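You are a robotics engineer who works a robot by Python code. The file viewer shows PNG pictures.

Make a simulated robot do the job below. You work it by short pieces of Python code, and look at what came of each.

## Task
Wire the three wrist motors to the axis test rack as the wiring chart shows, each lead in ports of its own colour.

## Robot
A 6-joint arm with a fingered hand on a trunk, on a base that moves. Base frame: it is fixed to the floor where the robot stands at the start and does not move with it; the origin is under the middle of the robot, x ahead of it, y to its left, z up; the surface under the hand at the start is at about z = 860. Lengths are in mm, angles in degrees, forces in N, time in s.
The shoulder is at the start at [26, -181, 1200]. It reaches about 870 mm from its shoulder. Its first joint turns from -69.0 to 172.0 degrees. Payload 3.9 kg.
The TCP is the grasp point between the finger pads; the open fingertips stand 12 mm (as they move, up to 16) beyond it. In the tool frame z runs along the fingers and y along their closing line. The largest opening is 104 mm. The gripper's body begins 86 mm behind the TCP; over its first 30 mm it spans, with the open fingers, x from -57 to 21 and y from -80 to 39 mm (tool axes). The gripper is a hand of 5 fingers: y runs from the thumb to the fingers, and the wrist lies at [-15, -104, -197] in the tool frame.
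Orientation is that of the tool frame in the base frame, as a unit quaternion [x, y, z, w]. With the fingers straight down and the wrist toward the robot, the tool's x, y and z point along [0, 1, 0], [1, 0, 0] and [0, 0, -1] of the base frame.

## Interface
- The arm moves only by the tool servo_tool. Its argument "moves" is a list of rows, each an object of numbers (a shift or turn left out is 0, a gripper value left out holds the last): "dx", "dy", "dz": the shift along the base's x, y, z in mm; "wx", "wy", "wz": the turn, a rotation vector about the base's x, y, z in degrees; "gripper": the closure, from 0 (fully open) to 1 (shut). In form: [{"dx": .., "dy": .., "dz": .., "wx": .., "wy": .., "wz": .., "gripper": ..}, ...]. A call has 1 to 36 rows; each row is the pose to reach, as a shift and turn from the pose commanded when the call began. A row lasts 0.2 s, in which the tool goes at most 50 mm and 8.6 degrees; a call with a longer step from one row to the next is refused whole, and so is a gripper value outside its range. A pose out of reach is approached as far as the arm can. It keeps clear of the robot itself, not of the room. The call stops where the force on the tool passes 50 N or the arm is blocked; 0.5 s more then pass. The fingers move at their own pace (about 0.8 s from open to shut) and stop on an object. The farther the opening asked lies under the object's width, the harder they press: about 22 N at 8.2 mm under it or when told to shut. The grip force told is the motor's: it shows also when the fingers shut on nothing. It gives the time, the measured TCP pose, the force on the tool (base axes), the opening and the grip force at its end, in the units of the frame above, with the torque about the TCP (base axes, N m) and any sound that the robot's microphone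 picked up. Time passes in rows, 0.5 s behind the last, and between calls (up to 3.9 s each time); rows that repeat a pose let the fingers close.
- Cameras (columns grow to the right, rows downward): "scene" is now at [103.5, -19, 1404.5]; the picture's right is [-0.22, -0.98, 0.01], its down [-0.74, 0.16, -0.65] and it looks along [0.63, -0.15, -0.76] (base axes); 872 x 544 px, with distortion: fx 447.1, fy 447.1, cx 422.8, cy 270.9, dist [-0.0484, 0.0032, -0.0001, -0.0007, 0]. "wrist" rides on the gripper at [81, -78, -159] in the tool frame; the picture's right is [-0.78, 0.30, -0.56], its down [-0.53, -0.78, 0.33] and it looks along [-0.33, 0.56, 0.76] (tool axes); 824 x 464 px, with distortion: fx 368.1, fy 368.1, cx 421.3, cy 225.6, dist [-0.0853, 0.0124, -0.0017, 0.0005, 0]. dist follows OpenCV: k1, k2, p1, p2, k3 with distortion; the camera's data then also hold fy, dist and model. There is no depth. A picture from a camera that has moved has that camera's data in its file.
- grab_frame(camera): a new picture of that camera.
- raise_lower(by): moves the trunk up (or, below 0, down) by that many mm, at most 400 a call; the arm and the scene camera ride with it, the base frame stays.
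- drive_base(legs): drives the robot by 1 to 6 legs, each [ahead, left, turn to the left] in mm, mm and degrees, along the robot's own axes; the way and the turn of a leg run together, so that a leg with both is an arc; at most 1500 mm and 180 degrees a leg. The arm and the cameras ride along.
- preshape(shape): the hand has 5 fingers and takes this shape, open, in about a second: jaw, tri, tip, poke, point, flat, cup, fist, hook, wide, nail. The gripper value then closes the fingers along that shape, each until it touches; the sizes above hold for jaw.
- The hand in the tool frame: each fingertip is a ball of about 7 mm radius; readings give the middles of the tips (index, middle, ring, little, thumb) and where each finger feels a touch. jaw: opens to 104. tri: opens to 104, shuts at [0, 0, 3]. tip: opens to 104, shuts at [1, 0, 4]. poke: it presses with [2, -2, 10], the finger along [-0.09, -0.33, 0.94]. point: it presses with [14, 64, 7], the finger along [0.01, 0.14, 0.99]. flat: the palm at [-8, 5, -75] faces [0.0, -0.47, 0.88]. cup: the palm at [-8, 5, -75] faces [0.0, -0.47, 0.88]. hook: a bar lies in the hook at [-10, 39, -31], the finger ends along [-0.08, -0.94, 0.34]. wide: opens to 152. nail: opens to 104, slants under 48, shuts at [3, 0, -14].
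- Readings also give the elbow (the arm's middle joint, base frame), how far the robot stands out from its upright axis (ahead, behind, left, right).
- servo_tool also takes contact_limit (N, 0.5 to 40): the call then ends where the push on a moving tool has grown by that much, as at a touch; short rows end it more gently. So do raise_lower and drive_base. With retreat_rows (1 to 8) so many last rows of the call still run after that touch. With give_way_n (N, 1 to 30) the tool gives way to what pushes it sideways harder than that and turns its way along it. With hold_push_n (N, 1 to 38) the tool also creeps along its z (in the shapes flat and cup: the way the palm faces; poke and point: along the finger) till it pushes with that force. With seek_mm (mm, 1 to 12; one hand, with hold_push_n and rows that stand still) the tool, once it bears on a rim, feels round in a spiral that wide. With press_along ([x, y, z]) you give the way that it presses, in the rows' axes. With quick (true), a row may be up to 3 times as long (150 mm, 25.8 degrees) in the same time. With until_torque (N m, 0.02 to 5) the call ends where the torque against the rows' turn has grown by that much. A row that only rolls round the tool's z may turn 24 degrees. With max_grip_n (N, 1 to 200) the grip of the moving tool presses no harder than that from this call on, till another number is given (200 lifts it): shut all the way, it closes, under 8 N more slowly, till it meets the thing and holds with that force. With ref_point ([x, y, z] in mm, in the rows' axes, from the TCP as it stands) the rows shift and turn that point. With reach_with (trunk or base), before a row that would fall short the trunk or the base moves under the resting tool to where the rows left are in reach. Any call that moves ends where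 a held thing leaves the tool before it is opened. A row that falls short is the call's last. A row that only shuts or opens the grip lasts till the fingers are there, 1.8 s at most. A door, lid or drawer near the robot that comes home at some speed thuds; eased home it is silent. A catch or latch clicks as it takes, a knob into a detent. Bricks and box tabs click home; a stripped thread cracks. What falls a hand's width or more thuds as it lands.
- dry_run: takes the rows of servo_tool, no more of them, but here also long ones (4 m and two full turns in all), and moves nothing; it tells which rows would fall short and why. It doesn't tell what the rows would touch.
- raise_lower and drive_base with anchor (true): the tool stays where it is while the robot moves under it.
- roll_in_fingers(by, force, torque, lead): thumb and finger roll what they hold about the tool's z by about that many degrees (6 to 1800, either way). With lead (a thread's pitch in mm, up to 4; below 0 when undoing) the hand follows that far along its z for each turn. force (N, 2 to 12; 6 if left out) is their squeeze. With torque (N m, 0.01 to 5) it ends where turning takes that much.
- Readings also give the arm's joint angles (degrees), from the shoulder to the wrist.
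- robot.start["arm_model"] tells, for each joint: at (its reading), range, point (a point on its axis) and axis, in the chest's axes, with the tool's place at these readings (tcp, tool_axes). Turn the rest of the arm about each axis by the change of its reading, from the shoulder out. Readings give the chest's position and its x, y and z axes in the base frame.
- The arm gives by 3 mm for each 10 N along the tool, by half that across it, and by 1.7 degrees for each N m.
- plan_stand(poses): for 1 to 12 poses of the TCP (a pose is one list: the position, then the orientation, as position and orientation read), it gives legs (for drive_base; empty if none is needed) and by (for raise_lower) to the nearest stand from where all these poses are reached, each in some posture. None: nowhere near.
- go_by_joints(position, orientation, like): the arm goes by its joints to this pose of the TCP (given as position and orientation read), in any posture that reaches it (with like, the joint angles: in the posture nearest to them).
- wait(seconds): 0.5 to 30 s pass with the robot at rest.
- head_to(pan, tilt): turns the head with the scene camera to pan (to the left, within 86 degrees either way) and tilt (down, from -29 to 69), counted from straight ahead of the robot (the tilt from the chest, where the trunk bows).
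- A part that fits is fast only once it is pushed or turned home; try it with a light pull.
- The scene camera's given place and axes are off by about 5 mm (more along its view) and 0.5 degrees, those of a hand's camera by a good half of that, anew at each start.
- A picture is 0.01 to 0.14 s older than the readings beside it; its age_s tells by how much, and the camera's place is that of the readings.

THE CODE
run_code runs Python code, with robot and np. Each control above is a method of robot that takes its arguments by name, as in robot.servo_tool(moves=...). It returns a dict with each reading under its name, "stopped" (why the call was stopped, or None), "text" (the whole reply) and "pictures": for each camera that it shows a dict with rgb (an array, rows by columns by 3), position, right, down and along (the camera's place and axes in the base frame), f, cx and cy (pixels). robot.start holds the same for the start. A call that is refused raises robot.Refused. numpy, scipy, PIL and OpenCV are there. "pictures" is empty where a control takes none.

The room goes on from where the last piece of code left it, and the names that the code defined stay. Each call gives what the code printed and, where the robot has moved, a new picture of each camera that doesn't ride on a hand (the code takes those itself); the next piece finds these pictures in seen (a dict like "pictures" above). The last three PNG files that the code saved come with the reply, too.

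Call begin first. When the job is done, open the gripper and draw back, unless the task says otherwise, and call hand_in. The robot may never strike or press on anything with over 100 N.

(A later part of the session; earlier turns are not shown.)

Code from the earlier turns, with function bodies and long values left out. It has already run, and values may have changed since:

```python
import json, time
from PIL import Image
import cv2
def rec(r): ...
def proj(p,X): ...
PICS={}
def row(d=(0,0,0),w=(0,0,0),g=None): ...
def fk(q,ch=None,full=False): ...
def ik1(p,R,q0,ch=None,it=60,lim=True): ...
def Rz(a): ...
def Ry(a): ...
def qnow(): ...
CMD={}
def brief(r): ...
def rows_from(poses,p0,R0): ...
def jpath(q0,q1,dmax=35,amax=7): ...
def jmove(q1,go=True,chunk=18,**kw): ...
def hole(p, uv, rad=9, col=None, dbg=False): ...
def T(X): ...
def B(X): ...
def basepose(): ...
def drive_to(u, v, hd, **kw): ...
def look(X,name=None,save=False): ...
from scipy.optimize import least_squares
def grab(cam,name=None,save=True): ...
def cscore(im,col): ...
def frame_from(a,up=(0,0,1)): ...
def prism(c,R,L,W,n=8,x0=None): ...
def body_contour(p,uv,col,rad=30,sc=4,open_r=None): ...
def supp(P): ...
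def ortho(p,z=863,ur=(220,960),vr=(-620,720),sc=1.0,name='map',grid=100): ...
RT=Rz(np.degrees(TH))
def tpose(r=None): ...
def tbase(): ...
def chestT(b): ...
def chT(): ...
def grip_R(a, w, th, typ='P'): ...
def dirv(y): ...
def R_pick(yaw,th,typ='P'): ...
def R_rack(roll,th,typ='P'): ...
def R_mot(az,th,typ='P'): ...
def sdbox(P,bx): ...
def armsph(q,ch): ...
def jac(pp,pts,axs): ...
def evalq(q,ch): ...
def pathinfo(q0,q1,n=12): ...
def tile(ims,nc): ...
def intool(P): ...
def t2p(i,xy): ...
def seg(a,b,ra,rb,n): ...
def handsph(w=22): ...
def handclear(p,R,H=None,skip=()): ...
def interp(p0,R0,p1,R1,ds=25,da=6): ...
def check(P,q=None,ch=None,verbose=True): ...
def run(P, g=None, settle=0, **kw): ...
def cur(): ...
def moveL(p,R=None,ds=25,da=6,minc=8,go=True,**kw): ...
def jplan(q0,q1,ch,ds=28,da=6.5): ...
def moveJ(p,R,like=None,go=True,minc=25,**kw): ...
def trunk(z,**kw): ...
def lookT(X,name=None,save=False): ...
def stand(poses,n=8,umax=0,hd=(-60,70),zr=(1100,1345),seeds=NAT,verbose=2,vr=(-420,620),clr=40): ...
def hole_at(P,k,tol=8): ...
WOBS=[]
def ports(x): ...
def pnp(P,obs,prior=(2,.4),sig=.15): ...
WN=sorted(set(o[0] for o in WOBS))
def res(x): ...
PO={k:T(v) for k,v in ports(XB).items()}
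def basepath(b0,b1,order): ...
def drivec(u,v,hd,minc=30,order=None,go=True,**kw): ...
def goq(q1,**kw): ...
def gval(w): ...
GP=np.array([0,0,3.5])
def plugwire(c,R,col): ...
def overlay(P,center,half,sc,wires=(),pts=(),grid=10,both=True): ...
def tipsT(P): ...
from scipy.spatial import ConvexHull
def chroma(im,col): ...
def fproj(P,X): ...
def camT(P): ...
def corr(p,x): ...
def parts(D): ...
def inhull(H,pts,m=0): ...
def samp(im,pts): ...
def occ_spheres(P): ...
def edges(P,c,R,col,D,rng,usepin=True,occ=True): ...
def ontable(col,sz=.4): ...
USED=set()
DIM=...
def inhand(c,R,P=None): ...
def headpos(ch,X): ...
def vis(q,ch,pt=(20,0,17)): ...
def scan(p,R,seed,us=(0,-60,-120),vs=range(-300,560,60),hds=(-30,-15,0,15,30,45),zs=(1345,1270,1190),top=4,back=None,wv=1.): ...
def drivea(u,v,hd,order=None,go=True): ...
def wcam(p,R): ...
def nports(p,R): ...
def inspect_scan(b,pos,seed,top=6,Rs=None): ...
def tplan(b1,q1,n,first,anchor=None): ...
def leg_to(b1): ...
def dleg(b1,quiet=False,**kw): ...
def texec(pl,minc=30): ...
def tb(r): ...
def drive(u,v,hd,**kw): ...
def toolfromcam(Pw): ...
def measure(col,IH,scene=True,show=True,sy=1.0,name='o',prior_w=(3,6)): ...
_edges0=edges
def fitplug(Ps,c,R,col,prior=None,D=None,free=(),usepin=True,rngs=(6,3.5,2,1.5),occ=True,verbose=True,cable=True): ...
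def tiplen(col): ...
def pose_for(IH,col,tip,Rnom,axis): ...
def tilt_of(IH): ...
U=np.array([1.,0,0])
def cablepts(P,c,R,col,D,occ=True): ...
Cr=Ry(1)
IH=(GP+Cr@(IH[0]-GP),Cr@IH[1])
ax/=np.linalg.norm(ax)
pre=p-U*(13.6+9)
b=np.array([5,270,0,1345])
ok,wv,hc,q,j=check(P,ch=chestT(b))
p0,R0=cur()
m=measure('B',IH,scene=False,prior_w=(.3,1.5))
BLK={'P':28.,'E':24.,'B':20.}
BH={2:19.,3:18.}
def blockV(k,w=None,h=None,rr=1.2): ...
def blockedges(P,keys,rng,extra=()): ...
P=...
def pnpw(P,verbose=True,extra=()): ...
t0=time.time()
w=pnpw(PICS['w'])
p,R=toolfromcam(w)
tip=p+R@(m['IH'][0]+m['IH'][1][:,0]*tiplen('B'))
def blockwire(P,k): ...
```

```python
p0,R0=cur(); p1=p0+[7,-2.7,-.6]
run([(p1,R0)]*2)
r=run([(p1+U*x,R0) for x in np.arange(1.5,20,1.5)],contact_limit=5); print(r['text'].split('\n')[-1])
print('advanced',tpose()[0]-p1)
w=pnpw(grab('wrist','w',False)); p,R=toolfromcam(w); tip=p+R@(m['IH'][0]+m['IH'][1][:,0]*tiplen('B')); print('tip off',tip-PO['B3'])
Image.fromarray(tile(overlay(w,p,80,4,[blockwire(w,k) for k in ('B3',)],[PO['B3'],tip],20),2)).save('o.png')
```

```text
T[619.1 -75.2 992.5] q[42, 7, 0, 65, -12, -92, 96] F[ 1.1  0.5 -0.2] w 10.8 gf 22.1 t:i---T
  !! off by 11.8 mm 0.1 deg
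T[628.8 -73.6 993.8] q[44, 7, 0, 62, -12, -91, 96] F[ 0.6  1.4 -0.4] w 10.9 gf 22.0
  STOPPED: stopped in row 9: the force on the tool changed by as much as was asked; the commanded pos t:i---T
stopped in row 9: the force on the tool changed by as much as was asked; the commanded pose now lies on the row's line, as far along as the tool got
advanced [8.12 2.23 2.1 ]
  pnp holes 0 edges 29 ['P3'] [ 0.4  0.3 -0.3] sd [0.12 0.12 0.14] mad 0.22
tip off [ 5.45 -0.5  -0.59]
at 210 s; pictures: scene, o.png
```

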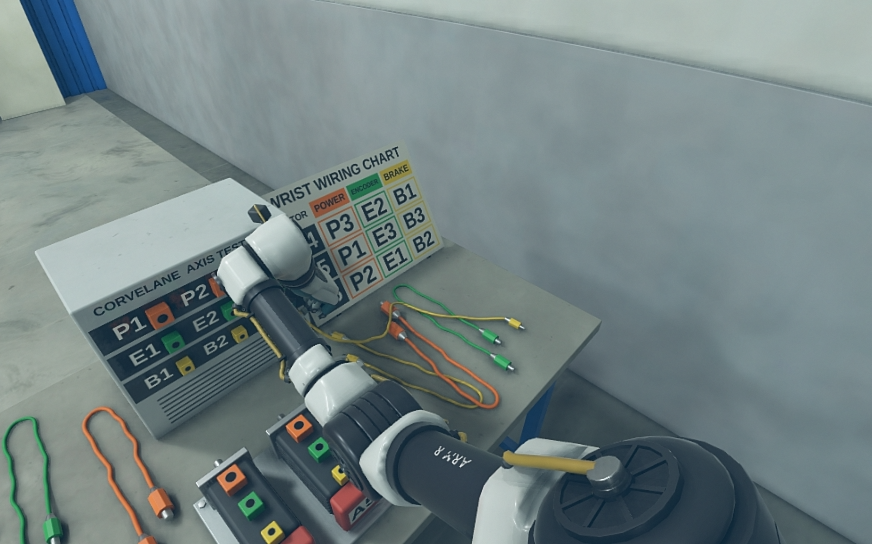

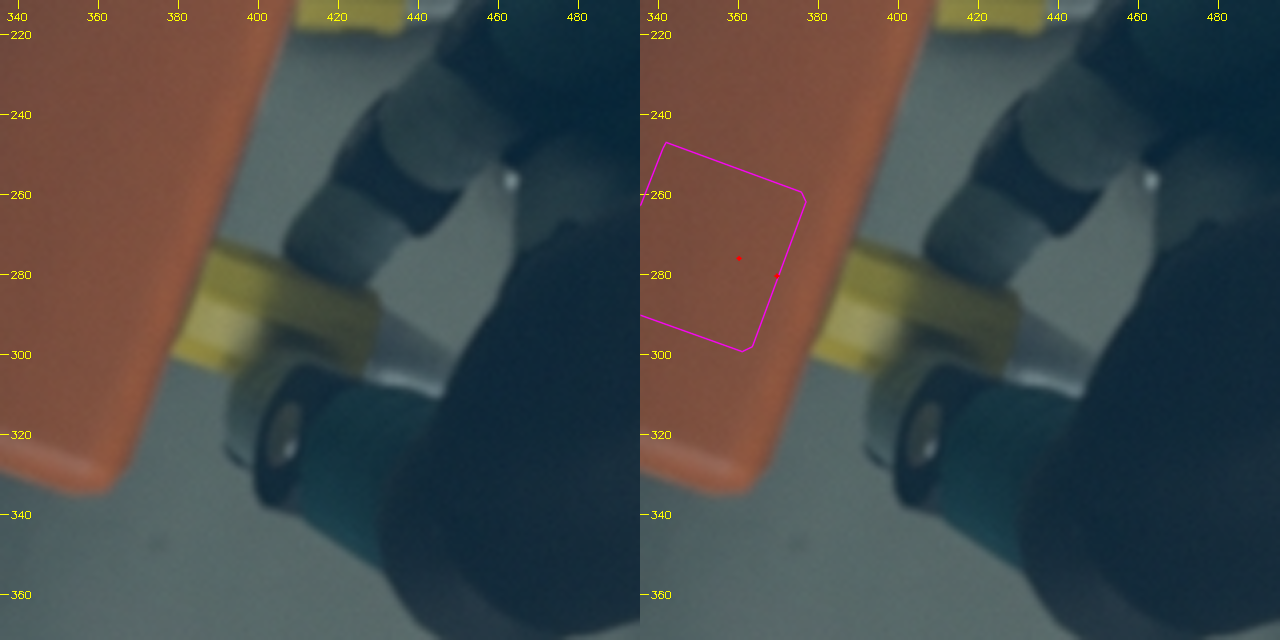

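```python
def rel(ds,g=None,**kw):
    rows=[row(RT@np.array(d,float),(0,0,0),g) for d in ds]; r=rec(robot.servo_tool(moves=rows,**kw))
    if r['stopped'] or 'hold_push_n' in kw or 'give_way_n' in kw: CMD.pop('v',None)
    elif 'v' in CMD: CMD['v']=(CMD['v'][0]+ds[-1],CMD['v'][1])
    tb(r); return r
r=rel([U*x for x in np.arange(1,14,1.)],contact_limit=14); print(r['text'].split('\n')[-1])
w=pnpw(grab('wrist','w',False)); p,R=toolfromcam(w); tip=p+R@(m['IH'][0]+m['IH'][1][:,0]*tiplen('B')); print('tip off',tip-PO['B3'])
Image.fromarray(tile(overlay(w,p,80,4,[blockwire(w,k) for k in ('B3',)],[PO['B3'],tip],20),2)).save('o.png')
```

```text
T[631.7 -75.1 994.1] q[46, 7, 0, 59, -13, -90, 96] F[-6.5  0.9  2.1] w 11.1 gf 21.8
  STOPPED: stopped in row 12: the force on the tool changed by as much as was asked; the commanded po t:i---T
stopped in row 12: the force on the tool changed by as much as was asked; the commanded pose now lies on the row's line, as far along as the tool got
  pnp holes 0 edges 16 ['P3'] [ 0.2 -0.6 -0. ] sd [0.96 0.39 0.18] mad 0.10
tip off [ 9.5  -1.61 -0.59]
at 213 s; pictures: scene, o.png
```

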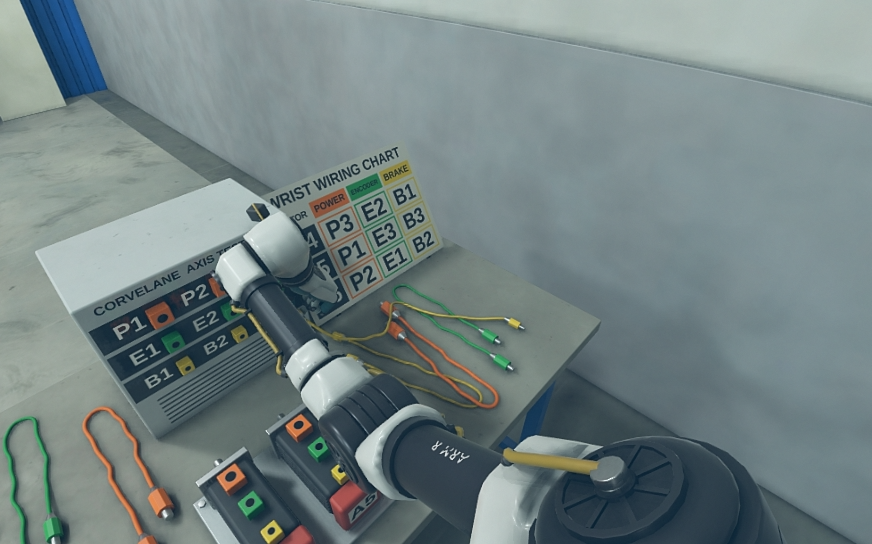

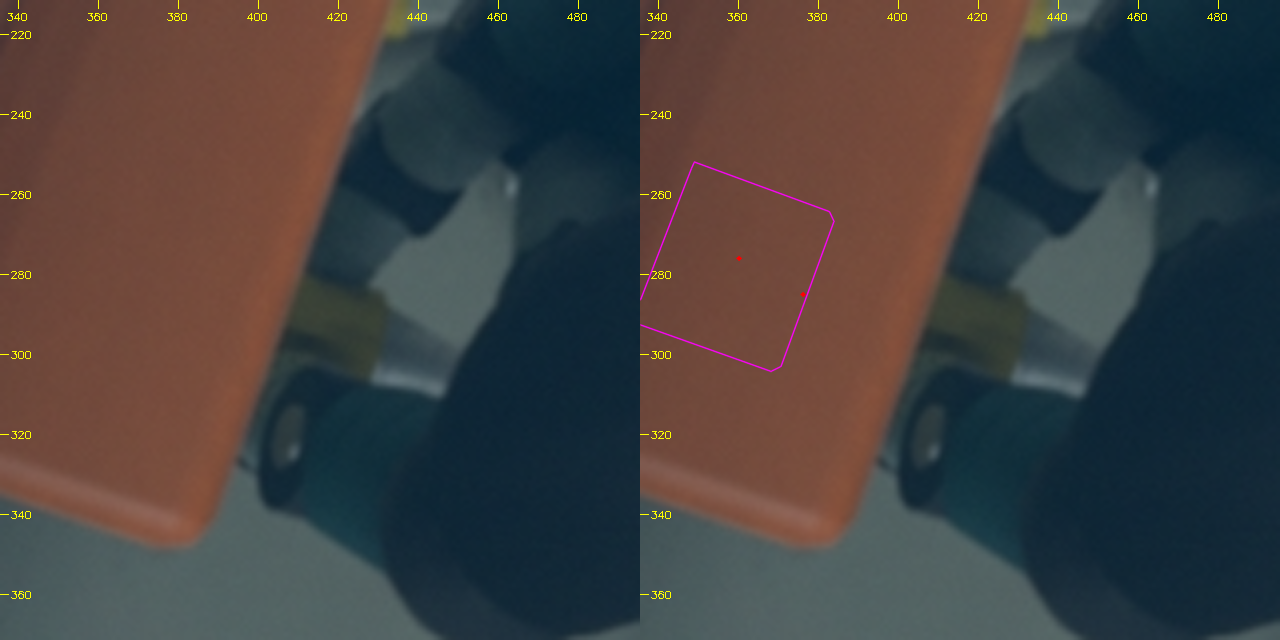

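```python
print('torque',RT.T@r['wrist_torque'])
assert np.linalg.norm(r['wrist_torque'])<.4
r=rel([U*0]*8,hold_push_n=18,press_along=(RT@U).tolist()); print(r['text']); 
w=pnpw(grab('wrist','w',False)); p,R=toolfromcam(w); tip=p+R@(m['IH'][0]+m['IH'][1][:,0]*tiplen('B')); print('tip off',tip-PO['B3'])
Image.fromarray(tile(overlay(w,p,80,4,[blockwire(w,k) for k in ('B3',)],[PO['B3'],tip],20),2)).save('o.png')
```

```text
torque [0.04 0.03 0.03]
T[634.3 -75.6 994.7] q[46, 7, 0, 57, -13, -89, 96] F[-16.8   1.7   0.9] w 11.1 gf 21.9 t:i---T mF[-13.6   1.    1.9]
clock: 215.1
position: [550.8, -323.6, 994.7]
orientation: [0.94, -0.253, 0.185, -0.135]
force: [-14.7, 8.3, 0.9]
mean force: [-12.06, 6.33, 1.86]
wrist_torque: [0.06, 0.05, 0.01]
grip_width: 11.1
grasp_force: 21.9
shape: tip
fingertips: [[0.9, 11.2, 4.4], [-8.5, -1.9, -59.3], [-24.9, -4.5, -66.1], [-36.7, -6.2, -71.7], [-2.5, -12.7, 1.2]]
touch: [[0.5, 7.3, 3.3], -, -, -, [-1.2, -7.3, 2.2]]
joint angles: [46.5, 6.7, 0.0, 57.0, -12.8, -89.2, 96.1]
elbow: [269.7, -66.0, 1144.4]
joints allow a turn about the tool's z of: [30.0, -150.0]
trunk travel left (down, up): [-450.0, 7.0]
robot x, y, heading: [111.4, 244.3, -23.7]
stands out: [640.0, 315.0, 287.0, 409.0]
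chest position: [80.4, 254.6, 1345.9]
chest axes: [[0.9156, -0.4022, 0.0016], [0.4022, 0.9156, 0.0021], [-0.0023, -0.0012, 1.0]]
head pan, tilt: [-46.3, 38.4]
  pnp holes 0 edges 16 ['P3'] [-0.2  0.2  0.9] sd [0.96 0.38 0.18] mad 0.11
tip off [12.59 -1.86 -0.02]
at 215 s; pictures: scene, o.png
```

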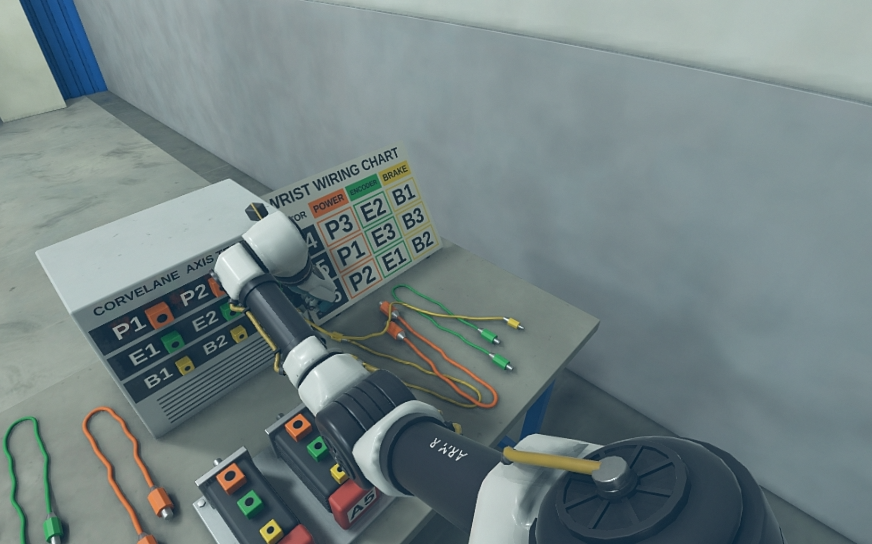

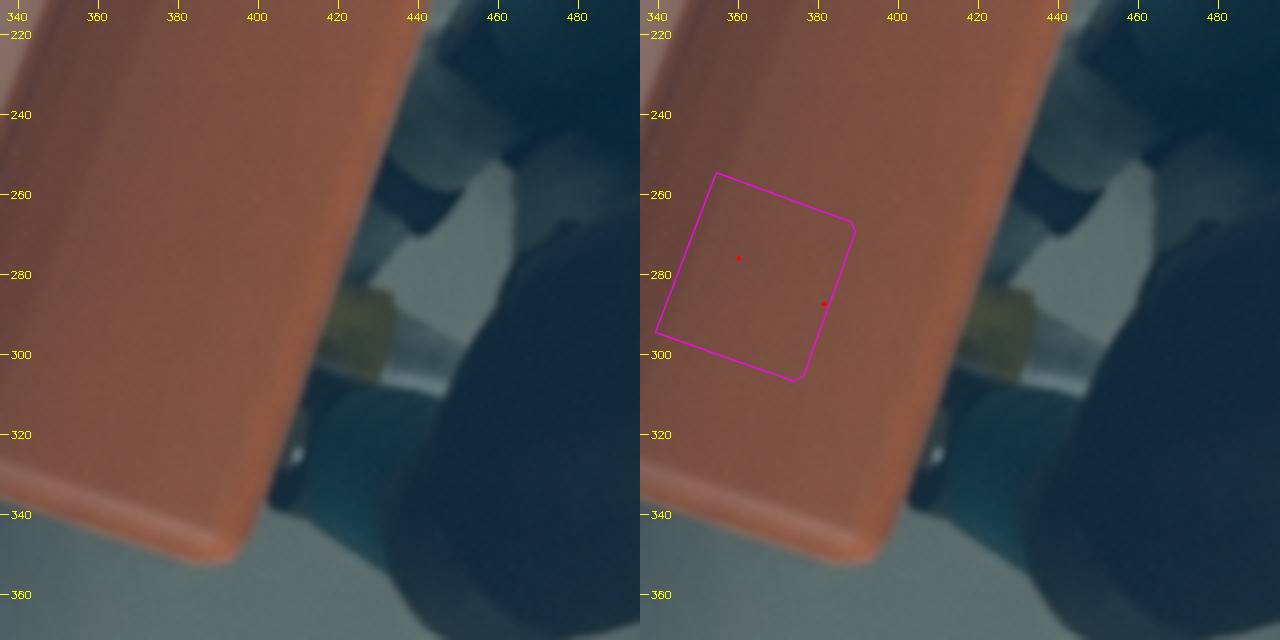

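```python
r=rel([U*0]*8,hold_push_n=25,press_along=(RT@U).tolist()); print(r['wrist_torque'],r['fingertips'],r['touch'])
w=pnpw(grab('wrist','w',False)); p,R=toolfromcam(w); tip=p+R@(m['IH'][0]+m['IH'][1][:,0]*tiplen('B')); print('tip off',tip-PO['B3'])
Image.fromarray(tile(overlay(w,p,80,4,[blockwire(w,k) for k in ('B3',)]+plugwire(PO['B3']-U*11.65,np.eye(3),'B'),[PO['B3'],tip],20),2)).save('o.png')
```

```text
T[647.4 -76.2 998.3] q[50, 6, 0, 52, -13, -87, 97] F[-13.2  -1.5   9.4] w 11.6 gf 18.5 t:i---T mF[-16.7   0.9   3.6]
[0.09, 0.15, -0.04] [[1.4, 7.3, 2.0], [-8.5, -1.9, -59.3], [-24.9, -4.5, -66.1], [-36.7, -6.2, -71.7], [-6.3, -9.5, 0.2]] [[0.1, 5.5, 7.9], None, None, None, [-6.7, -6.3, 4.0]]
  pnp holes 0 edges 12 ['P3'] [ 0.6  0.3 -0.2] sd [0.16 0.21 0.54] mad 0.18
tip off [23.95 -2.33  6.42]
at 218 s; pictures: scene, o.png
```

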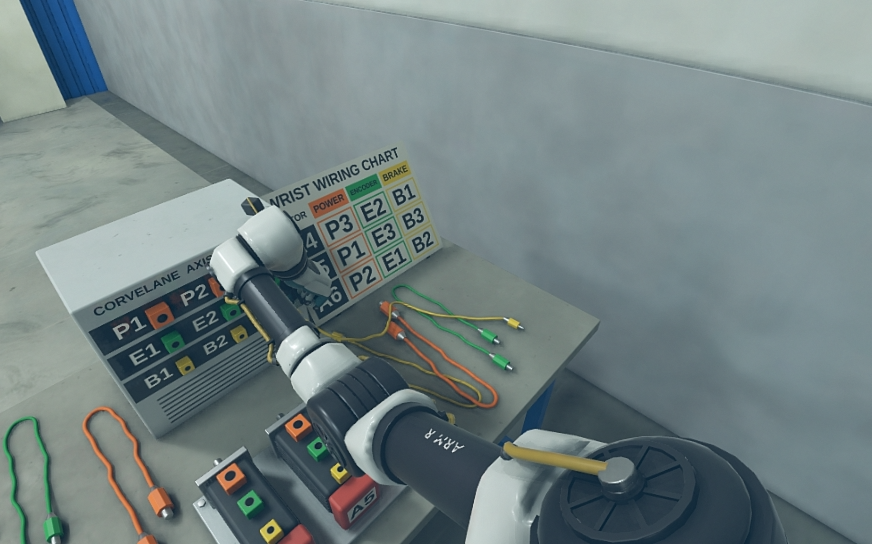

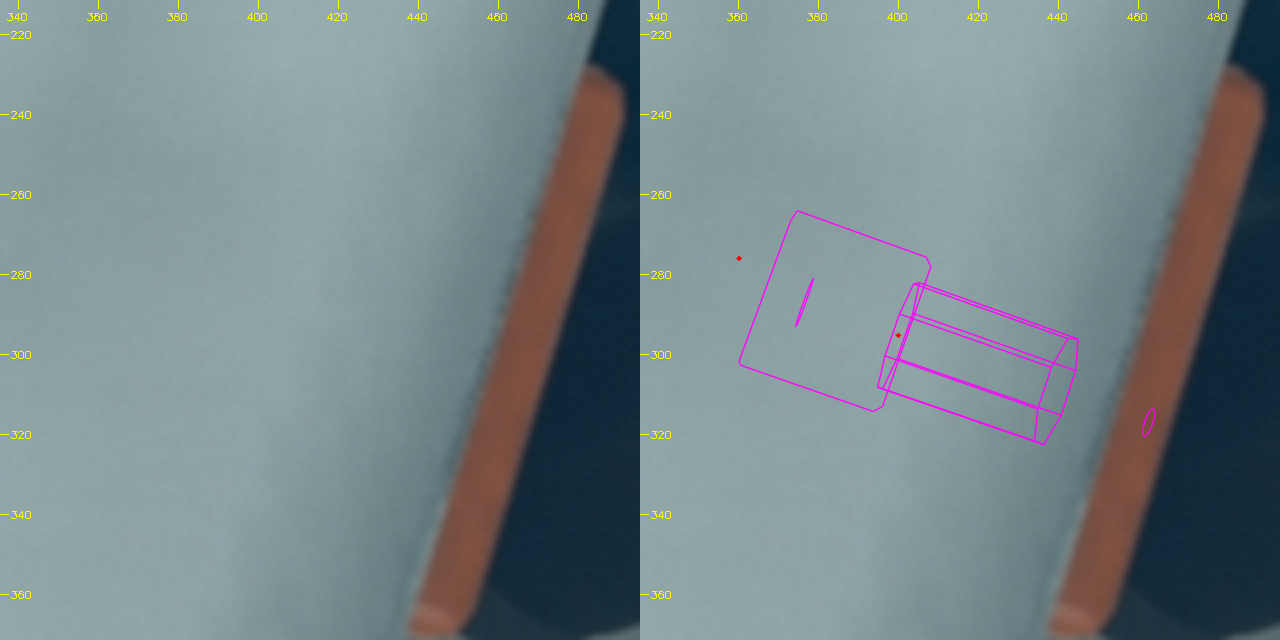

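```python
r=rel([np.array([-3,0,1.])]*3,g=gval(34))
r=rel([np.array([-8,0,6.]),np.array([-15,0,15.]),np.array([-25,0,30.]),np.array([-35,0,45.])])
p0,R0=cur(); moveL(p0+[-15,10,5],R_rack(10,35),settle=1,minc=3)
w=pnpw(grab('wrist','w')); s_=grab('scene','s',False)
c=PO['B3']-U*11.65
Image.fromarray(tile(overlay(w,c,60,5,[blockwire(w,k) for k in ('B3',)]+plugwire(c,np.eye(3),'B'),[PO['B3']],20),2)).save('o.png')
```

```text
T[650.8 -75.1 994. ] q[49, 6, 0, 53, -13, -87, 97] F[0.8 0.1 0.2] w 35.8 gf 0.0 mF[-1.1 -0.3  1. ]
T[ 613.3  -75.2 1038.8] q[44, 8, 0, 71, -12, -99, 94] F[ 0.2 -0.5 -0.4] w 35.8 gf 0.2
check ok True {'m': 18.44, 'cl': 73.79, 'sc': 154.49, 'sv': 0.42} hand (33.1, 'rackports', 7) jump 5 qend [ 30.   3.   0.  87. -26. -86.  98.]
T[ 600.7  -65.5 1044.3] q[30, 3, 0, 88, -26, -86, 98] F[-0.1 -0.3  0. ] w 35.8 gf 0.1
  pnp holes 2 edges 108 ['B2', 'B3', 'E2', 'E3', 'P2', 'P3'] [0.9 0.5 0.5] sd [0.25 0.18 0.2 ] mad 0.13
at 222 s; pictures: scene, w.png, o.png
```

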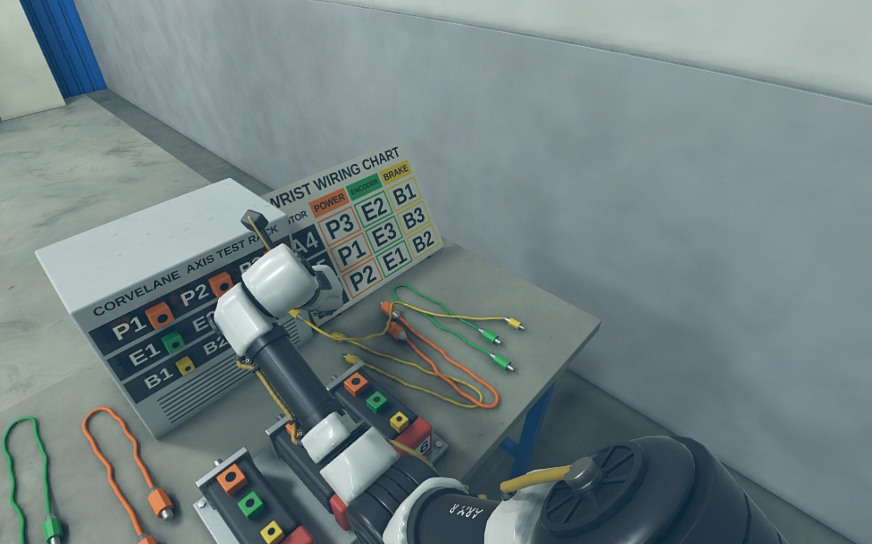

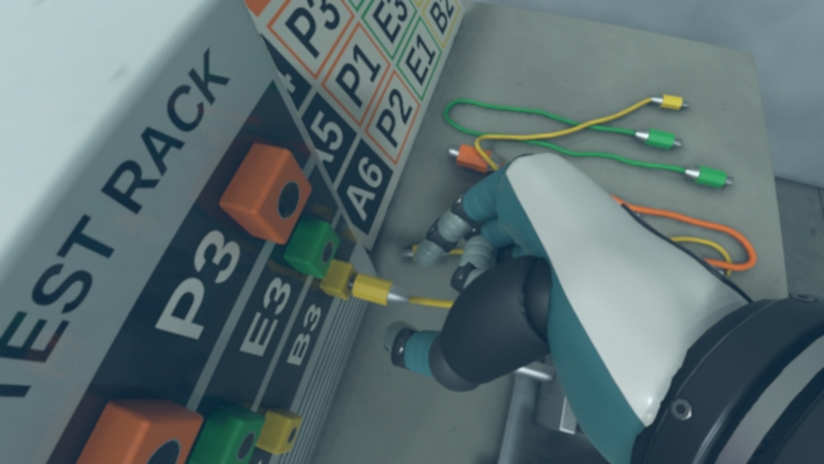

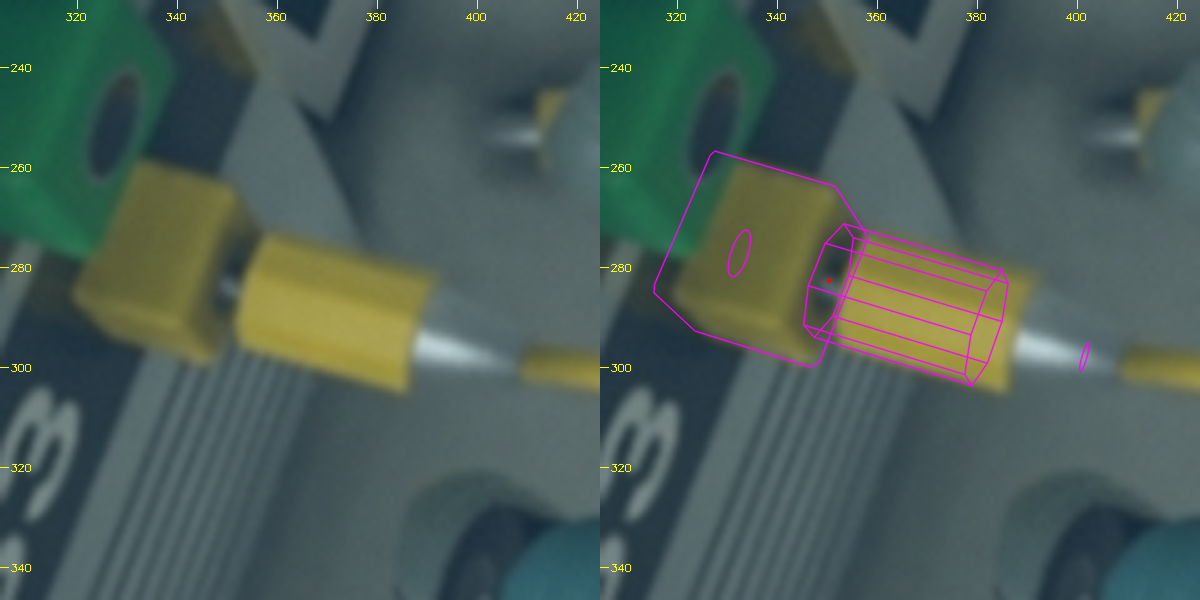

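```python
USED.add('B3')
w1=w
moveL([560,-110,1075],Rz(40)@R_rack(30,40),settle=1)
w2=pnpw(grab('wrist','w',False)); s_=lookT(PO['B3'],'s')
c,RR,_=fitplug([w1,w2,s_],PO['B3']-U*15.6,np.eye(3),'B'); print('front face',c+RR[:,0]*11.65-PO['B3'],'tip',c+RR[:,0]*tiplen('B')-PO['B3'])
Image.fromarray(tile(overlay(w2,c,45,5,plugwire(c,RR,'B'),[PO['B3']],20)+overlay(s_,c,25,9,plugwire(c,RR,'B'),[PO['B3']],20),4)).save('o.png')
```

```text
check ok True {'m': 24.7, 'cl': 83.32, 'sc': 157.65, 'sv': 0.33} hand (47.6, 'rackports', 0) jump 10 qend [ 27.  37.   0.  93.  46. -87.  77.]
T[ 561.6 -109.4 1075.8] q[27, 37, 0, 94, 46, -87, 78] F[-1.   0.8 -0.8] w 35.8 gf 0.0
  pnp holes 5 edges 205 ['B1', 'B2', 'B3', 'E1', 'E2', 'E3', 'P1', 'P2', 'P3', 'PA6'] [ 1.2  2.  -0.4] sd [0.18 0.22 0.18] mad 0.15
Traceback (most recent call last):
  File "code59", line 6, in <module>
    c,RR,_=fitplug([w1,w2,s_],PO['B3']-U*15.6,np.eye(3),'B'); print('front face',c+RR[:,0]*11.65-PO['B3'],'tip',c+RR[:,0]*tiplen('B')-PO['B3'])
           ~~~~~~~^^^^^^^^^^^^^^^^^^^^^^^^^^^^^^^^^^^^^^^^^^
  File "code48", line 22, in fitplug
    e=edges(P,c,R,col,D,max(1.5,rng*(1 if P['rgb'].shape[1]==824 else .6)),usepin and it>1,occ)
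  File "code34", line 47, in edges
    pr=samp(P['_ch'+col] if pi==0 else P['_g'],x+np.outer(ts,n)); g=pr[:-4]-pr[4:]; tt=ts[2:-2]
                                       ~^^^^^^
KeyError: '_g'
at 225 s; pictures: scene
```

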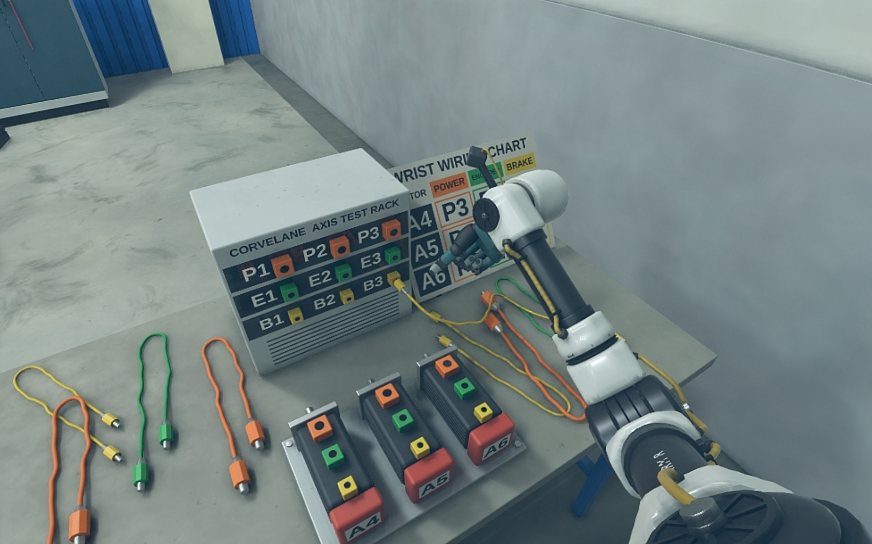

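```python
def edges(P,c,R,col,D,rng,usepin=True,occ=True):
    if '_g' not in P: P['_g']=cv2.GaussianBlur(P['rgb'].astype(np.float32).mean(2),(0,0),.6)
    return _edges0(P,c,R,col,D,rng,usepin,occ)
c,RR,_=fitplug([w1,w2,s_],PO['B3']-U*15.6,np.eye(3),'B',usepin=False); print('front face',c+RR[:,0]*11.65-PO['B3'],'tip',c+RR[:,0]*tiplen('B')-PO['B3'])
Image.fromarray(tile(overlay(w2,c,45,5,plugwire(c,RR,'B'),[PO['B3']],20)+overlay(s_,c,25,9,plugwire(c,RR,'B'),[PO['B3']],20),4)).save('o.png')
```

```text
fit B [637.1 -72.1 986.8] axis [1.   0.03 0.03] yaw 1.6 n [69, 58, 19] mad 0.14 sd [0.09 0.03 0.12 0.69 0.2 ]
front face [-4.05 -0.21 -1.05] tip [ 9.54  0.18 -0.72]
at 225 s; pictures: o.png
```

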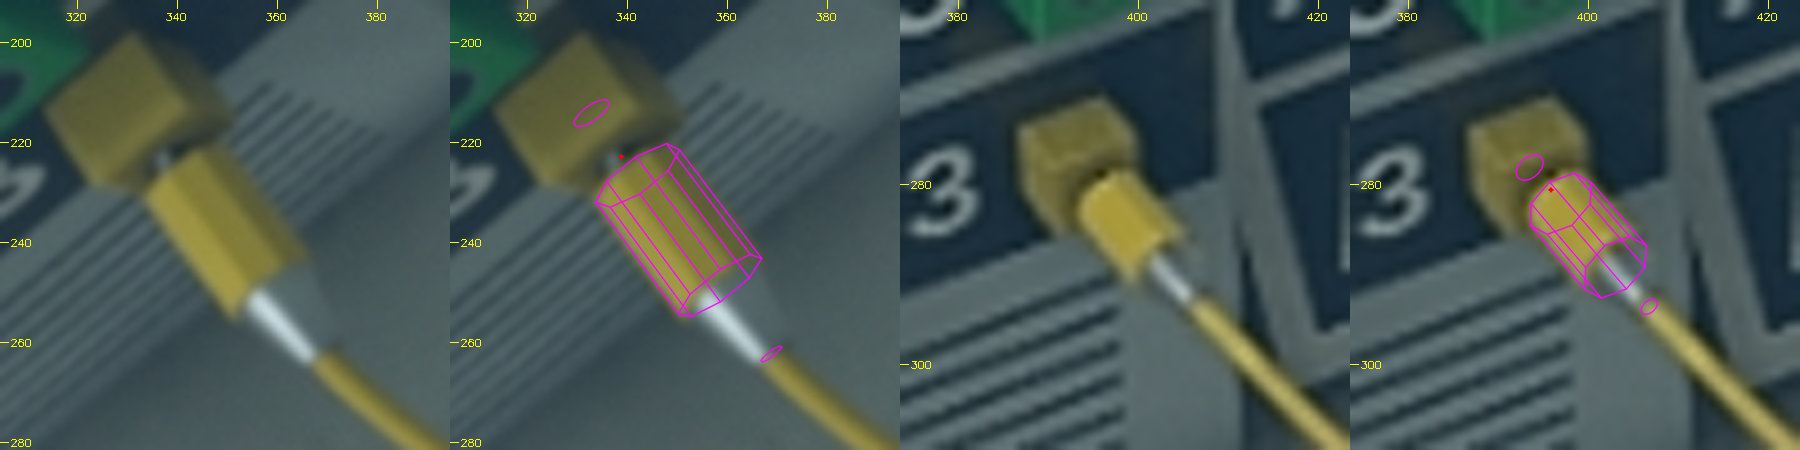

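```python
def truepose(verbose=False):
    w=pnpw(grab('wrist','w',False),verbose); p,R=toolfromcam(w); return p,R,w
R=R_rack(5,33); g0=np.array([615.5,c[1]-.5,c[2]-.5]); pg=g0-R@np.array([0,-.4,4.])
moveL(pg+[-15,0,35],R,settle=1,g=gval(30))
p,Rt,w=truepose(True); off=p-cur()[0]; print('true-cmd',off)
moveL(pg-off,R,ds=12,settle=1,minc=3)
r=run([cur()]*3,g=1.0); print(r['touch'])
p,Rt,w=truepose(True); print(p,pg)
Image.fromarray(tile(overlay(w,c,60,5,plugwire(c,RR,'B'),[PO['B3']],20),2)).save('o.png')
```

```text
check ok True {'m': 24.9, 'cl': 68.23, 'sc': 150.58, 'sv': 0.35} hand (44.4, 'rackports', 0) jump 10 qend [ 29.   2.   0.  83. -31. -82.  98.]
T[ 599.3  -74.2 1025.1] q[29, 2, 0, 84, -31, -83, 98] F[ 0.2 -0.  -0.1] w 28.6 gf 0.1
  pnp holes 2 edges 75 ['B2', 'B3', 'E3', 'P3'] [0.  1.5 0.2] sd [0.24 0.22 0.29] mad 0.09
true-cmd [ 1.   -0.11  0.47]
check ok True {'m': 25.01, 'cl': 56.47, 'sc': 151.48, 'sv': 0.42} hand (30.4, 'rackports', 0) jump 3 qend [ 29.   2.   0.  75. -32. -76. 102.]
T[613.5 -72.3 988.1] q[29, 2, 0, 76, -32, -76, 101] F[0.5 0.2 0.3] w 28.6 gf 0.0
T[612.4 -72.2 988.4] q[29, 2, 0, 76, -32, -76, 102] F[-1.6 -1.1  0.1] w 2.4 gf 22.1 t:i---T mF[-1.  -0.4  0.3]
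[[1.7, 4.2, 5.8], None, None, None, [0.4, -5.5, 2.1]]
  pnp holes 1 edges 78 ['B2', 'B3', 'E3', 'P3'] [0.3 1.1 1.3] sd [0.18 0.19 0.16] mad 0.10
[612.   -72.74 988.71] [613.32 -73.31 989.57]
at 231 s; pictures: scene, o.png
```

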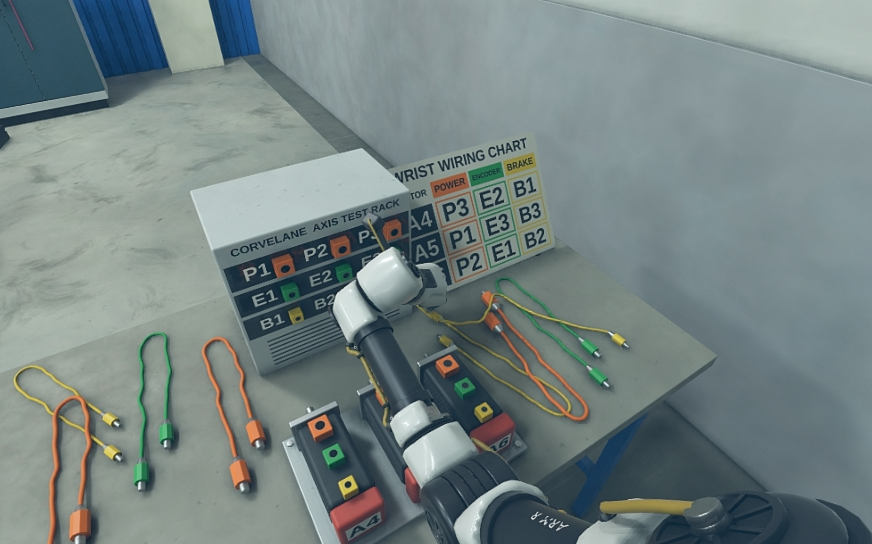

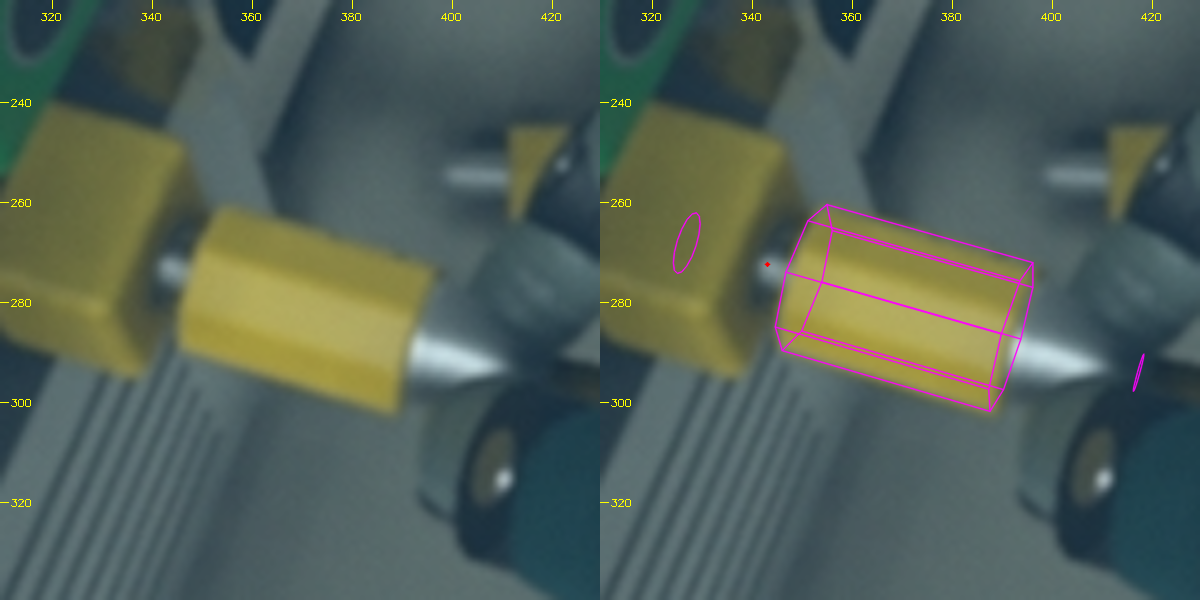

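```python
def gap(k,w=None,c0=None,show=False):
    col=k[0]; a=U if len(k)==2 else np.array([0,0,-1.]); w=w or pnpw(grab('wrist','w',False),False); D=DIM[col]
    R0=np.eye(3) if len(k)==2 else Ry(90); c0=PO[k]-a*(D['L']/2+3) if c0 is None else c0
    def prior(c,R): d=c-PO[k]; return np.r_[(d-a*(d@a))/1.,(R[:,0]-a)*57/2.5]
    c,R,_=fitplug([w],c0,R0,col,prior,usepin=False,verbose=False,cable=False); g=(PO[k]-c)@a-D['L']/2
    return g,c,R,w
ims=[]
for i in range(9):
    r=rel([U*1,U*2,U*2,U*2]); g_,cc,RR,w=gap('B3'); F=RT.T@r['mean force']; print('   gap %.1f'%g_,np.round(cc-PO['B3'],1),r['fingertips'][0],r['fingertips'][4])
    ims+=overlay(w,cc+[-5,0,0],55,3,both=False,grid=0)
    if -F[0]>27 or g_<1 or np.abs(F[1:]).max()>12: break
Image.fromarray(tile(ims,5)).save('o.png')
```

```text
T[612.9 -72.2 988.5] q[29, 2, 0, 76, -32, -76, 102] F[-5.7 -0.9  0.3] w 2.4 gf 21.6 t:i---T mF[-5.3 -1.3  0.4]
   gap 4.1 [-15.7  -0.5  -1.7] [0.7, 7.9, 4.1] [-0.6, -10.1, 1.6]
T[613.3 -73.  990.8] q[30, 2, 0, 75, -32, -76, 102] F[-7.9 -1.3  0.8] w 2.4 gf 21.6 t:i---T mF[-7.5 -1.4  0.3]
   gap 4.1 [-15.8  -0.6  -1.4] [0.7, 7.9, 4.1] [-0.9, -10.0, 2.7]
T[613.8 -73.1 990.8] q[30, 2, 0, 75, -32, -76, 102] F[-10.5  -0.7   0.8] w 2.4 gf 22.4 t:i---T mF[-10.3  -1.2   0.2]
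   gap 4.5 [-16.1  -0.5  -0.7] [0.7, 7.9, 4.1] [-0.9, -10.0, 2.7]
T[614.3 -74.7 989.7] q[30, 2, 0, 74, -32, -76, 102] F[-15.6  -1.8   0.5] w 2.5 gf 22.2 t:i---T mF[-13.9  -1.2  -0. ]
   gap 4.5 [-16.1  -0.7  -0.6] [0.7, 7.9, 4.1] [-2.0, -10.4, 1.9]
T[615.5 -75.3 989.9] q[30, 2, 0, 74, -32, -76, 102] F[-16.9  -0.5   0.8] w 2.5 gf 21.8 t:i---T mF[-16.9  -1.1   0.4]
   gap 4.4 [-16.   -1.   -0.6] [0.7, 7.9, 4.1] [-1.9, -8.8, 2.3]
T[616.3 -74.3 990.1] q[31, 2, 0, 73, -32, -76, 102] F[-17.6  -0.1   2.2] w 2.5 gf 22.5 t:i---T mF[-18.5  -0.9   0.6]
   gap 4.3 [-15.9  -1.1  -0.3] [0.7, 7.9, 4.1] [-2.6, -9.0, 2.1]
T[617.6 -74.6 990. ] q[31, 2, 0, 73, -32, -76, 102] F[-20.3  -2.    2.9] w 2.1 gf 21.7 t:i---T mF[-20.   -0.8   2.2]
   gap 4.6 [-16.2  -1.   -0.2] [0.7, 7.9, 4.1] [-4.3, -8.4, 1.1]
T[618.3 -74.9 990.9] q[32, 2, 0, 72, -32, -76, 102] F[-22.1  -0.9   2. ] w 2.0 gf 22.3 t:i---T mF[-21.9  -1.4   2.3]
   gap 4.6 [-16.2  -0.8   0.2] [1.0, 9.2, 5.0] [-4.8, -8.7, 1.3]
T[619.2 -74.8 991.5] q[32, 2, 0, 72, -32, -76, 102] F[-23.5  -0.7   2.7] w 2.0 gf 21.5 t:i---T mF[-24.   -0.5   2.8]
   gap 4.4 [-16.   -1.   -0.2] [1.0, 9.2, 5.0] [-6.3, -8.6, 1.9]
at 239 s; pictures: scene, o.png
```

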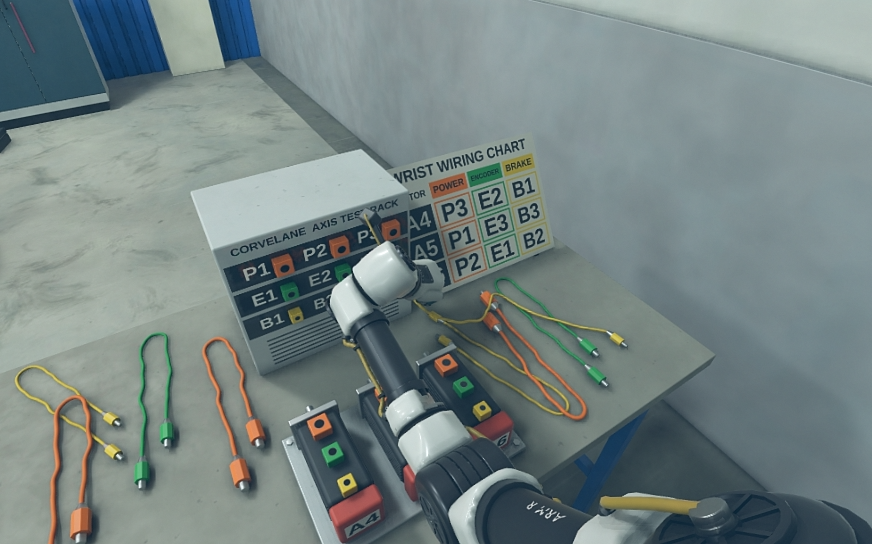

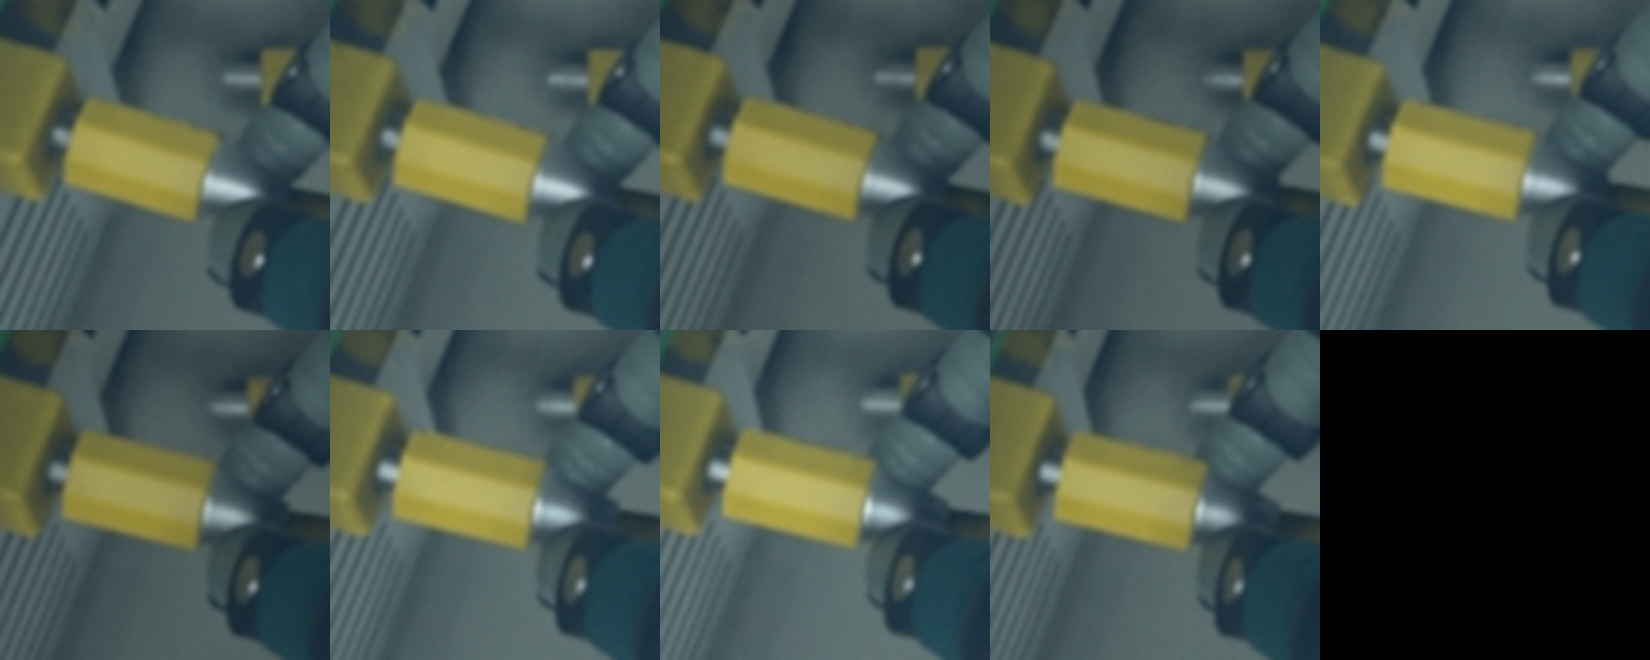

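```python
r=rel([-U*5,-U*10,-U*14,-U*16,-U*16]); r=rel([U*0]*3,g=gval(28))
p,Rt,w=truepose(); off=p-cur()[0]; R=cur()[1]
pg=PO['B3']-U*(4.2+11.65+1)-R@np.array([0,-.4,3.5]); print(off,pg)
moveL(pg-off,R,ds=6,settle=1,minc=2)
r=run([cur()]*3,g=1.0)
for i in range(5):
    r=rel([-U*1,-U*1.2,-U*1.2,-U*1.2]); g_,cc,RR,w=gap('B3'); F=RT.T@r['mean force']; print('   gap %.1f'%g_,np.round(cc-PO['B3'],1))
    if F[0]>6.5 or g_>5.5: break
```

```text
T[616.  -74.3 990. ] q[30, 2, 0, 76, -32, -76, 102] F[-0.9 -1.9  1.3] w 2.0 gf 22.1 t:i---T
T[615.2 -73.3 990.5] q[30, 2, 0, 76, -32, -76, 102] F[-0.7  0.3  0.4] w 27.0 gf 0.2 mF[-0.3 -0.6  0.3]
[ 0.86  0.41 -0.12] [634.   -72.23 991.  ]
check ok True {'m': 24.78, 'cl': 59.08, 'sc': 158.32, 'sv': 0.4} hand (9.7, 'rackports', 0) jump 2 qend [ 33.   2.   0.  69. -32. -74. 103.]
T[635.8 -72.2 990.8] q[33, 2, 0, 70, -32, -74, 102] F[ 1.4 -0.2 -0.9] w 27.0 gf 0.0
T[635.5 -72.2 990.6] q[33, 2, 0, 70, -32, -74, 102] F[0.6 0.1 0.7] w 9.6 gf 21.6 t:i---T mF[-0.2 -0.1  0.1]
T[635.4 -72.2 990.5] q[33, 2, 0, 70, -32, -74, 102] F[ 2.3 -0.3  0. ] w 9.6 gf 22.2 t:i---T mF[ 1.6 -0.4 -0.1]
   gap 4.8 [-16.5  -0.   -0.2]
T[634.5 -72.7 991.3] q[33, 2, 0, 71, -32, -75, 102] F[ 4.4 -0.1 -0.2] w 9.5 gf 21.4 t:i---T mF[ 4.6 -0.  -0.2]
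   gap 4.8 [-16.4  -0.1  -0.1]
T[632.2 -71.7 991.1] q[32, 2, 0, 71, -32, -75, 102] F[ 4.3  0.  -0.9] w 9.6 gf 21.9 t:i---T mF[ 4.4 -0.1  0. ]
   gap 6.3 [-17.9  -0.   -0. ]
at 247 s; pictures: scene
```

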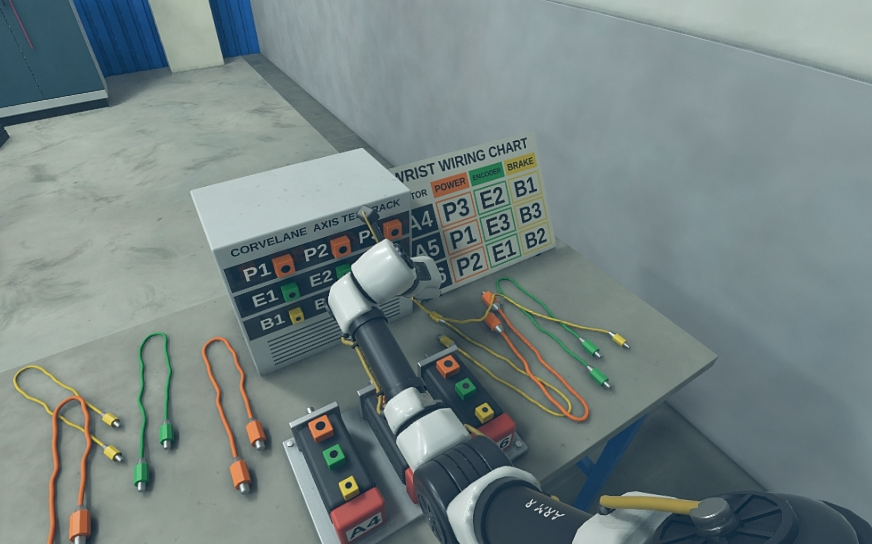

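```python
for i in range(10):
    r=rel([U*1,U*1.5,U*1.5,U*1.5]); g_,cc,RR,w=gap('B3'); F=RT.T@r['mean force']; print('   gap %.1f'%g_,np.round(cc-PO['B3'],1))
    if F[0]<-13 or g_<.8: break
```

```text
T[632.4 -71.9 990.8] q[33, 2, 0, 71, -32, -75, 102] F[ 0.9 -0.7  0.8] w 9.5 gf 22.4 t:i---T mF[ 1.1  0.8 -0.2]
   gap 6.4 [-18.1  -0.1  -0.3]
T[632.7 -71.9 990.8] q[33, 2, 0, 70, -32, -74, 102] F[-1.6 -0.6  0.4] w 9.5 gf 22.1 t:i---T mF[-1.5  0.3  0.3]
   gap 6.4 [-18.   -0.2  -0.1]
T[633.3 -72.  991.1] q[33, 2, 0, 70, -32, -74, 102] F[-3.5  0.5  0.3] w 9.6 gf 21.9 t:i---T mF[-4.2  0.3  0. ]
   gap 6.4 [-18.   -0.2  -0. ]
T[633.7 -72.  991.2] q[33, 2, 0, 70, -32, -74, 103] F[-6.1  0.4  0.3] w 9.5 gf 22.0 t:i---T mF[-6.1 -0.  -0.1]
   gap 6.3 [-18.   -0.4  -0. ]
T[634.4 -73.5 992. ] q[34, 2, 0, 69, -32, -74, 103] F[-8.1  0.9  0.1] w 9.2 gf 22.0 t:i---T mF[-8.5 -0.1  0.2]
   gap 6.3 [-18.   -0.5   0.1]
T[634.8 -73.6 992. ] q[34, 2, 0, 69, -32, -74, 103] F[-10.   -0.6   0.3] w 9.0 gf 22.0 t:i---T mF[-9.9  0.2  0.5]
   gap 6.1 [-17.8  -0.5   0.1]
T[634.4 -73.3 991.3] q[34, 2, 0, 68, -32, -74, 103] F[-12.    0.2   1.7] w 9.6 gf 21.8 t:i---T mF[-12.3   0.3   0.7]
   gap 5.6 [-17.3  -0.5  -0.2]
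T[634.9 -73.4 991.1] q[34, 2, 0, 68, -32, -74, 103] F[-14.8   2.1   1.4] w 9.6 gf 22.2 t:i---T mF[-14.5   1.6   1.1]
   gap 5.4 [-17.1  -0.5  -0.1]
at 255 s; pictures: scene
```

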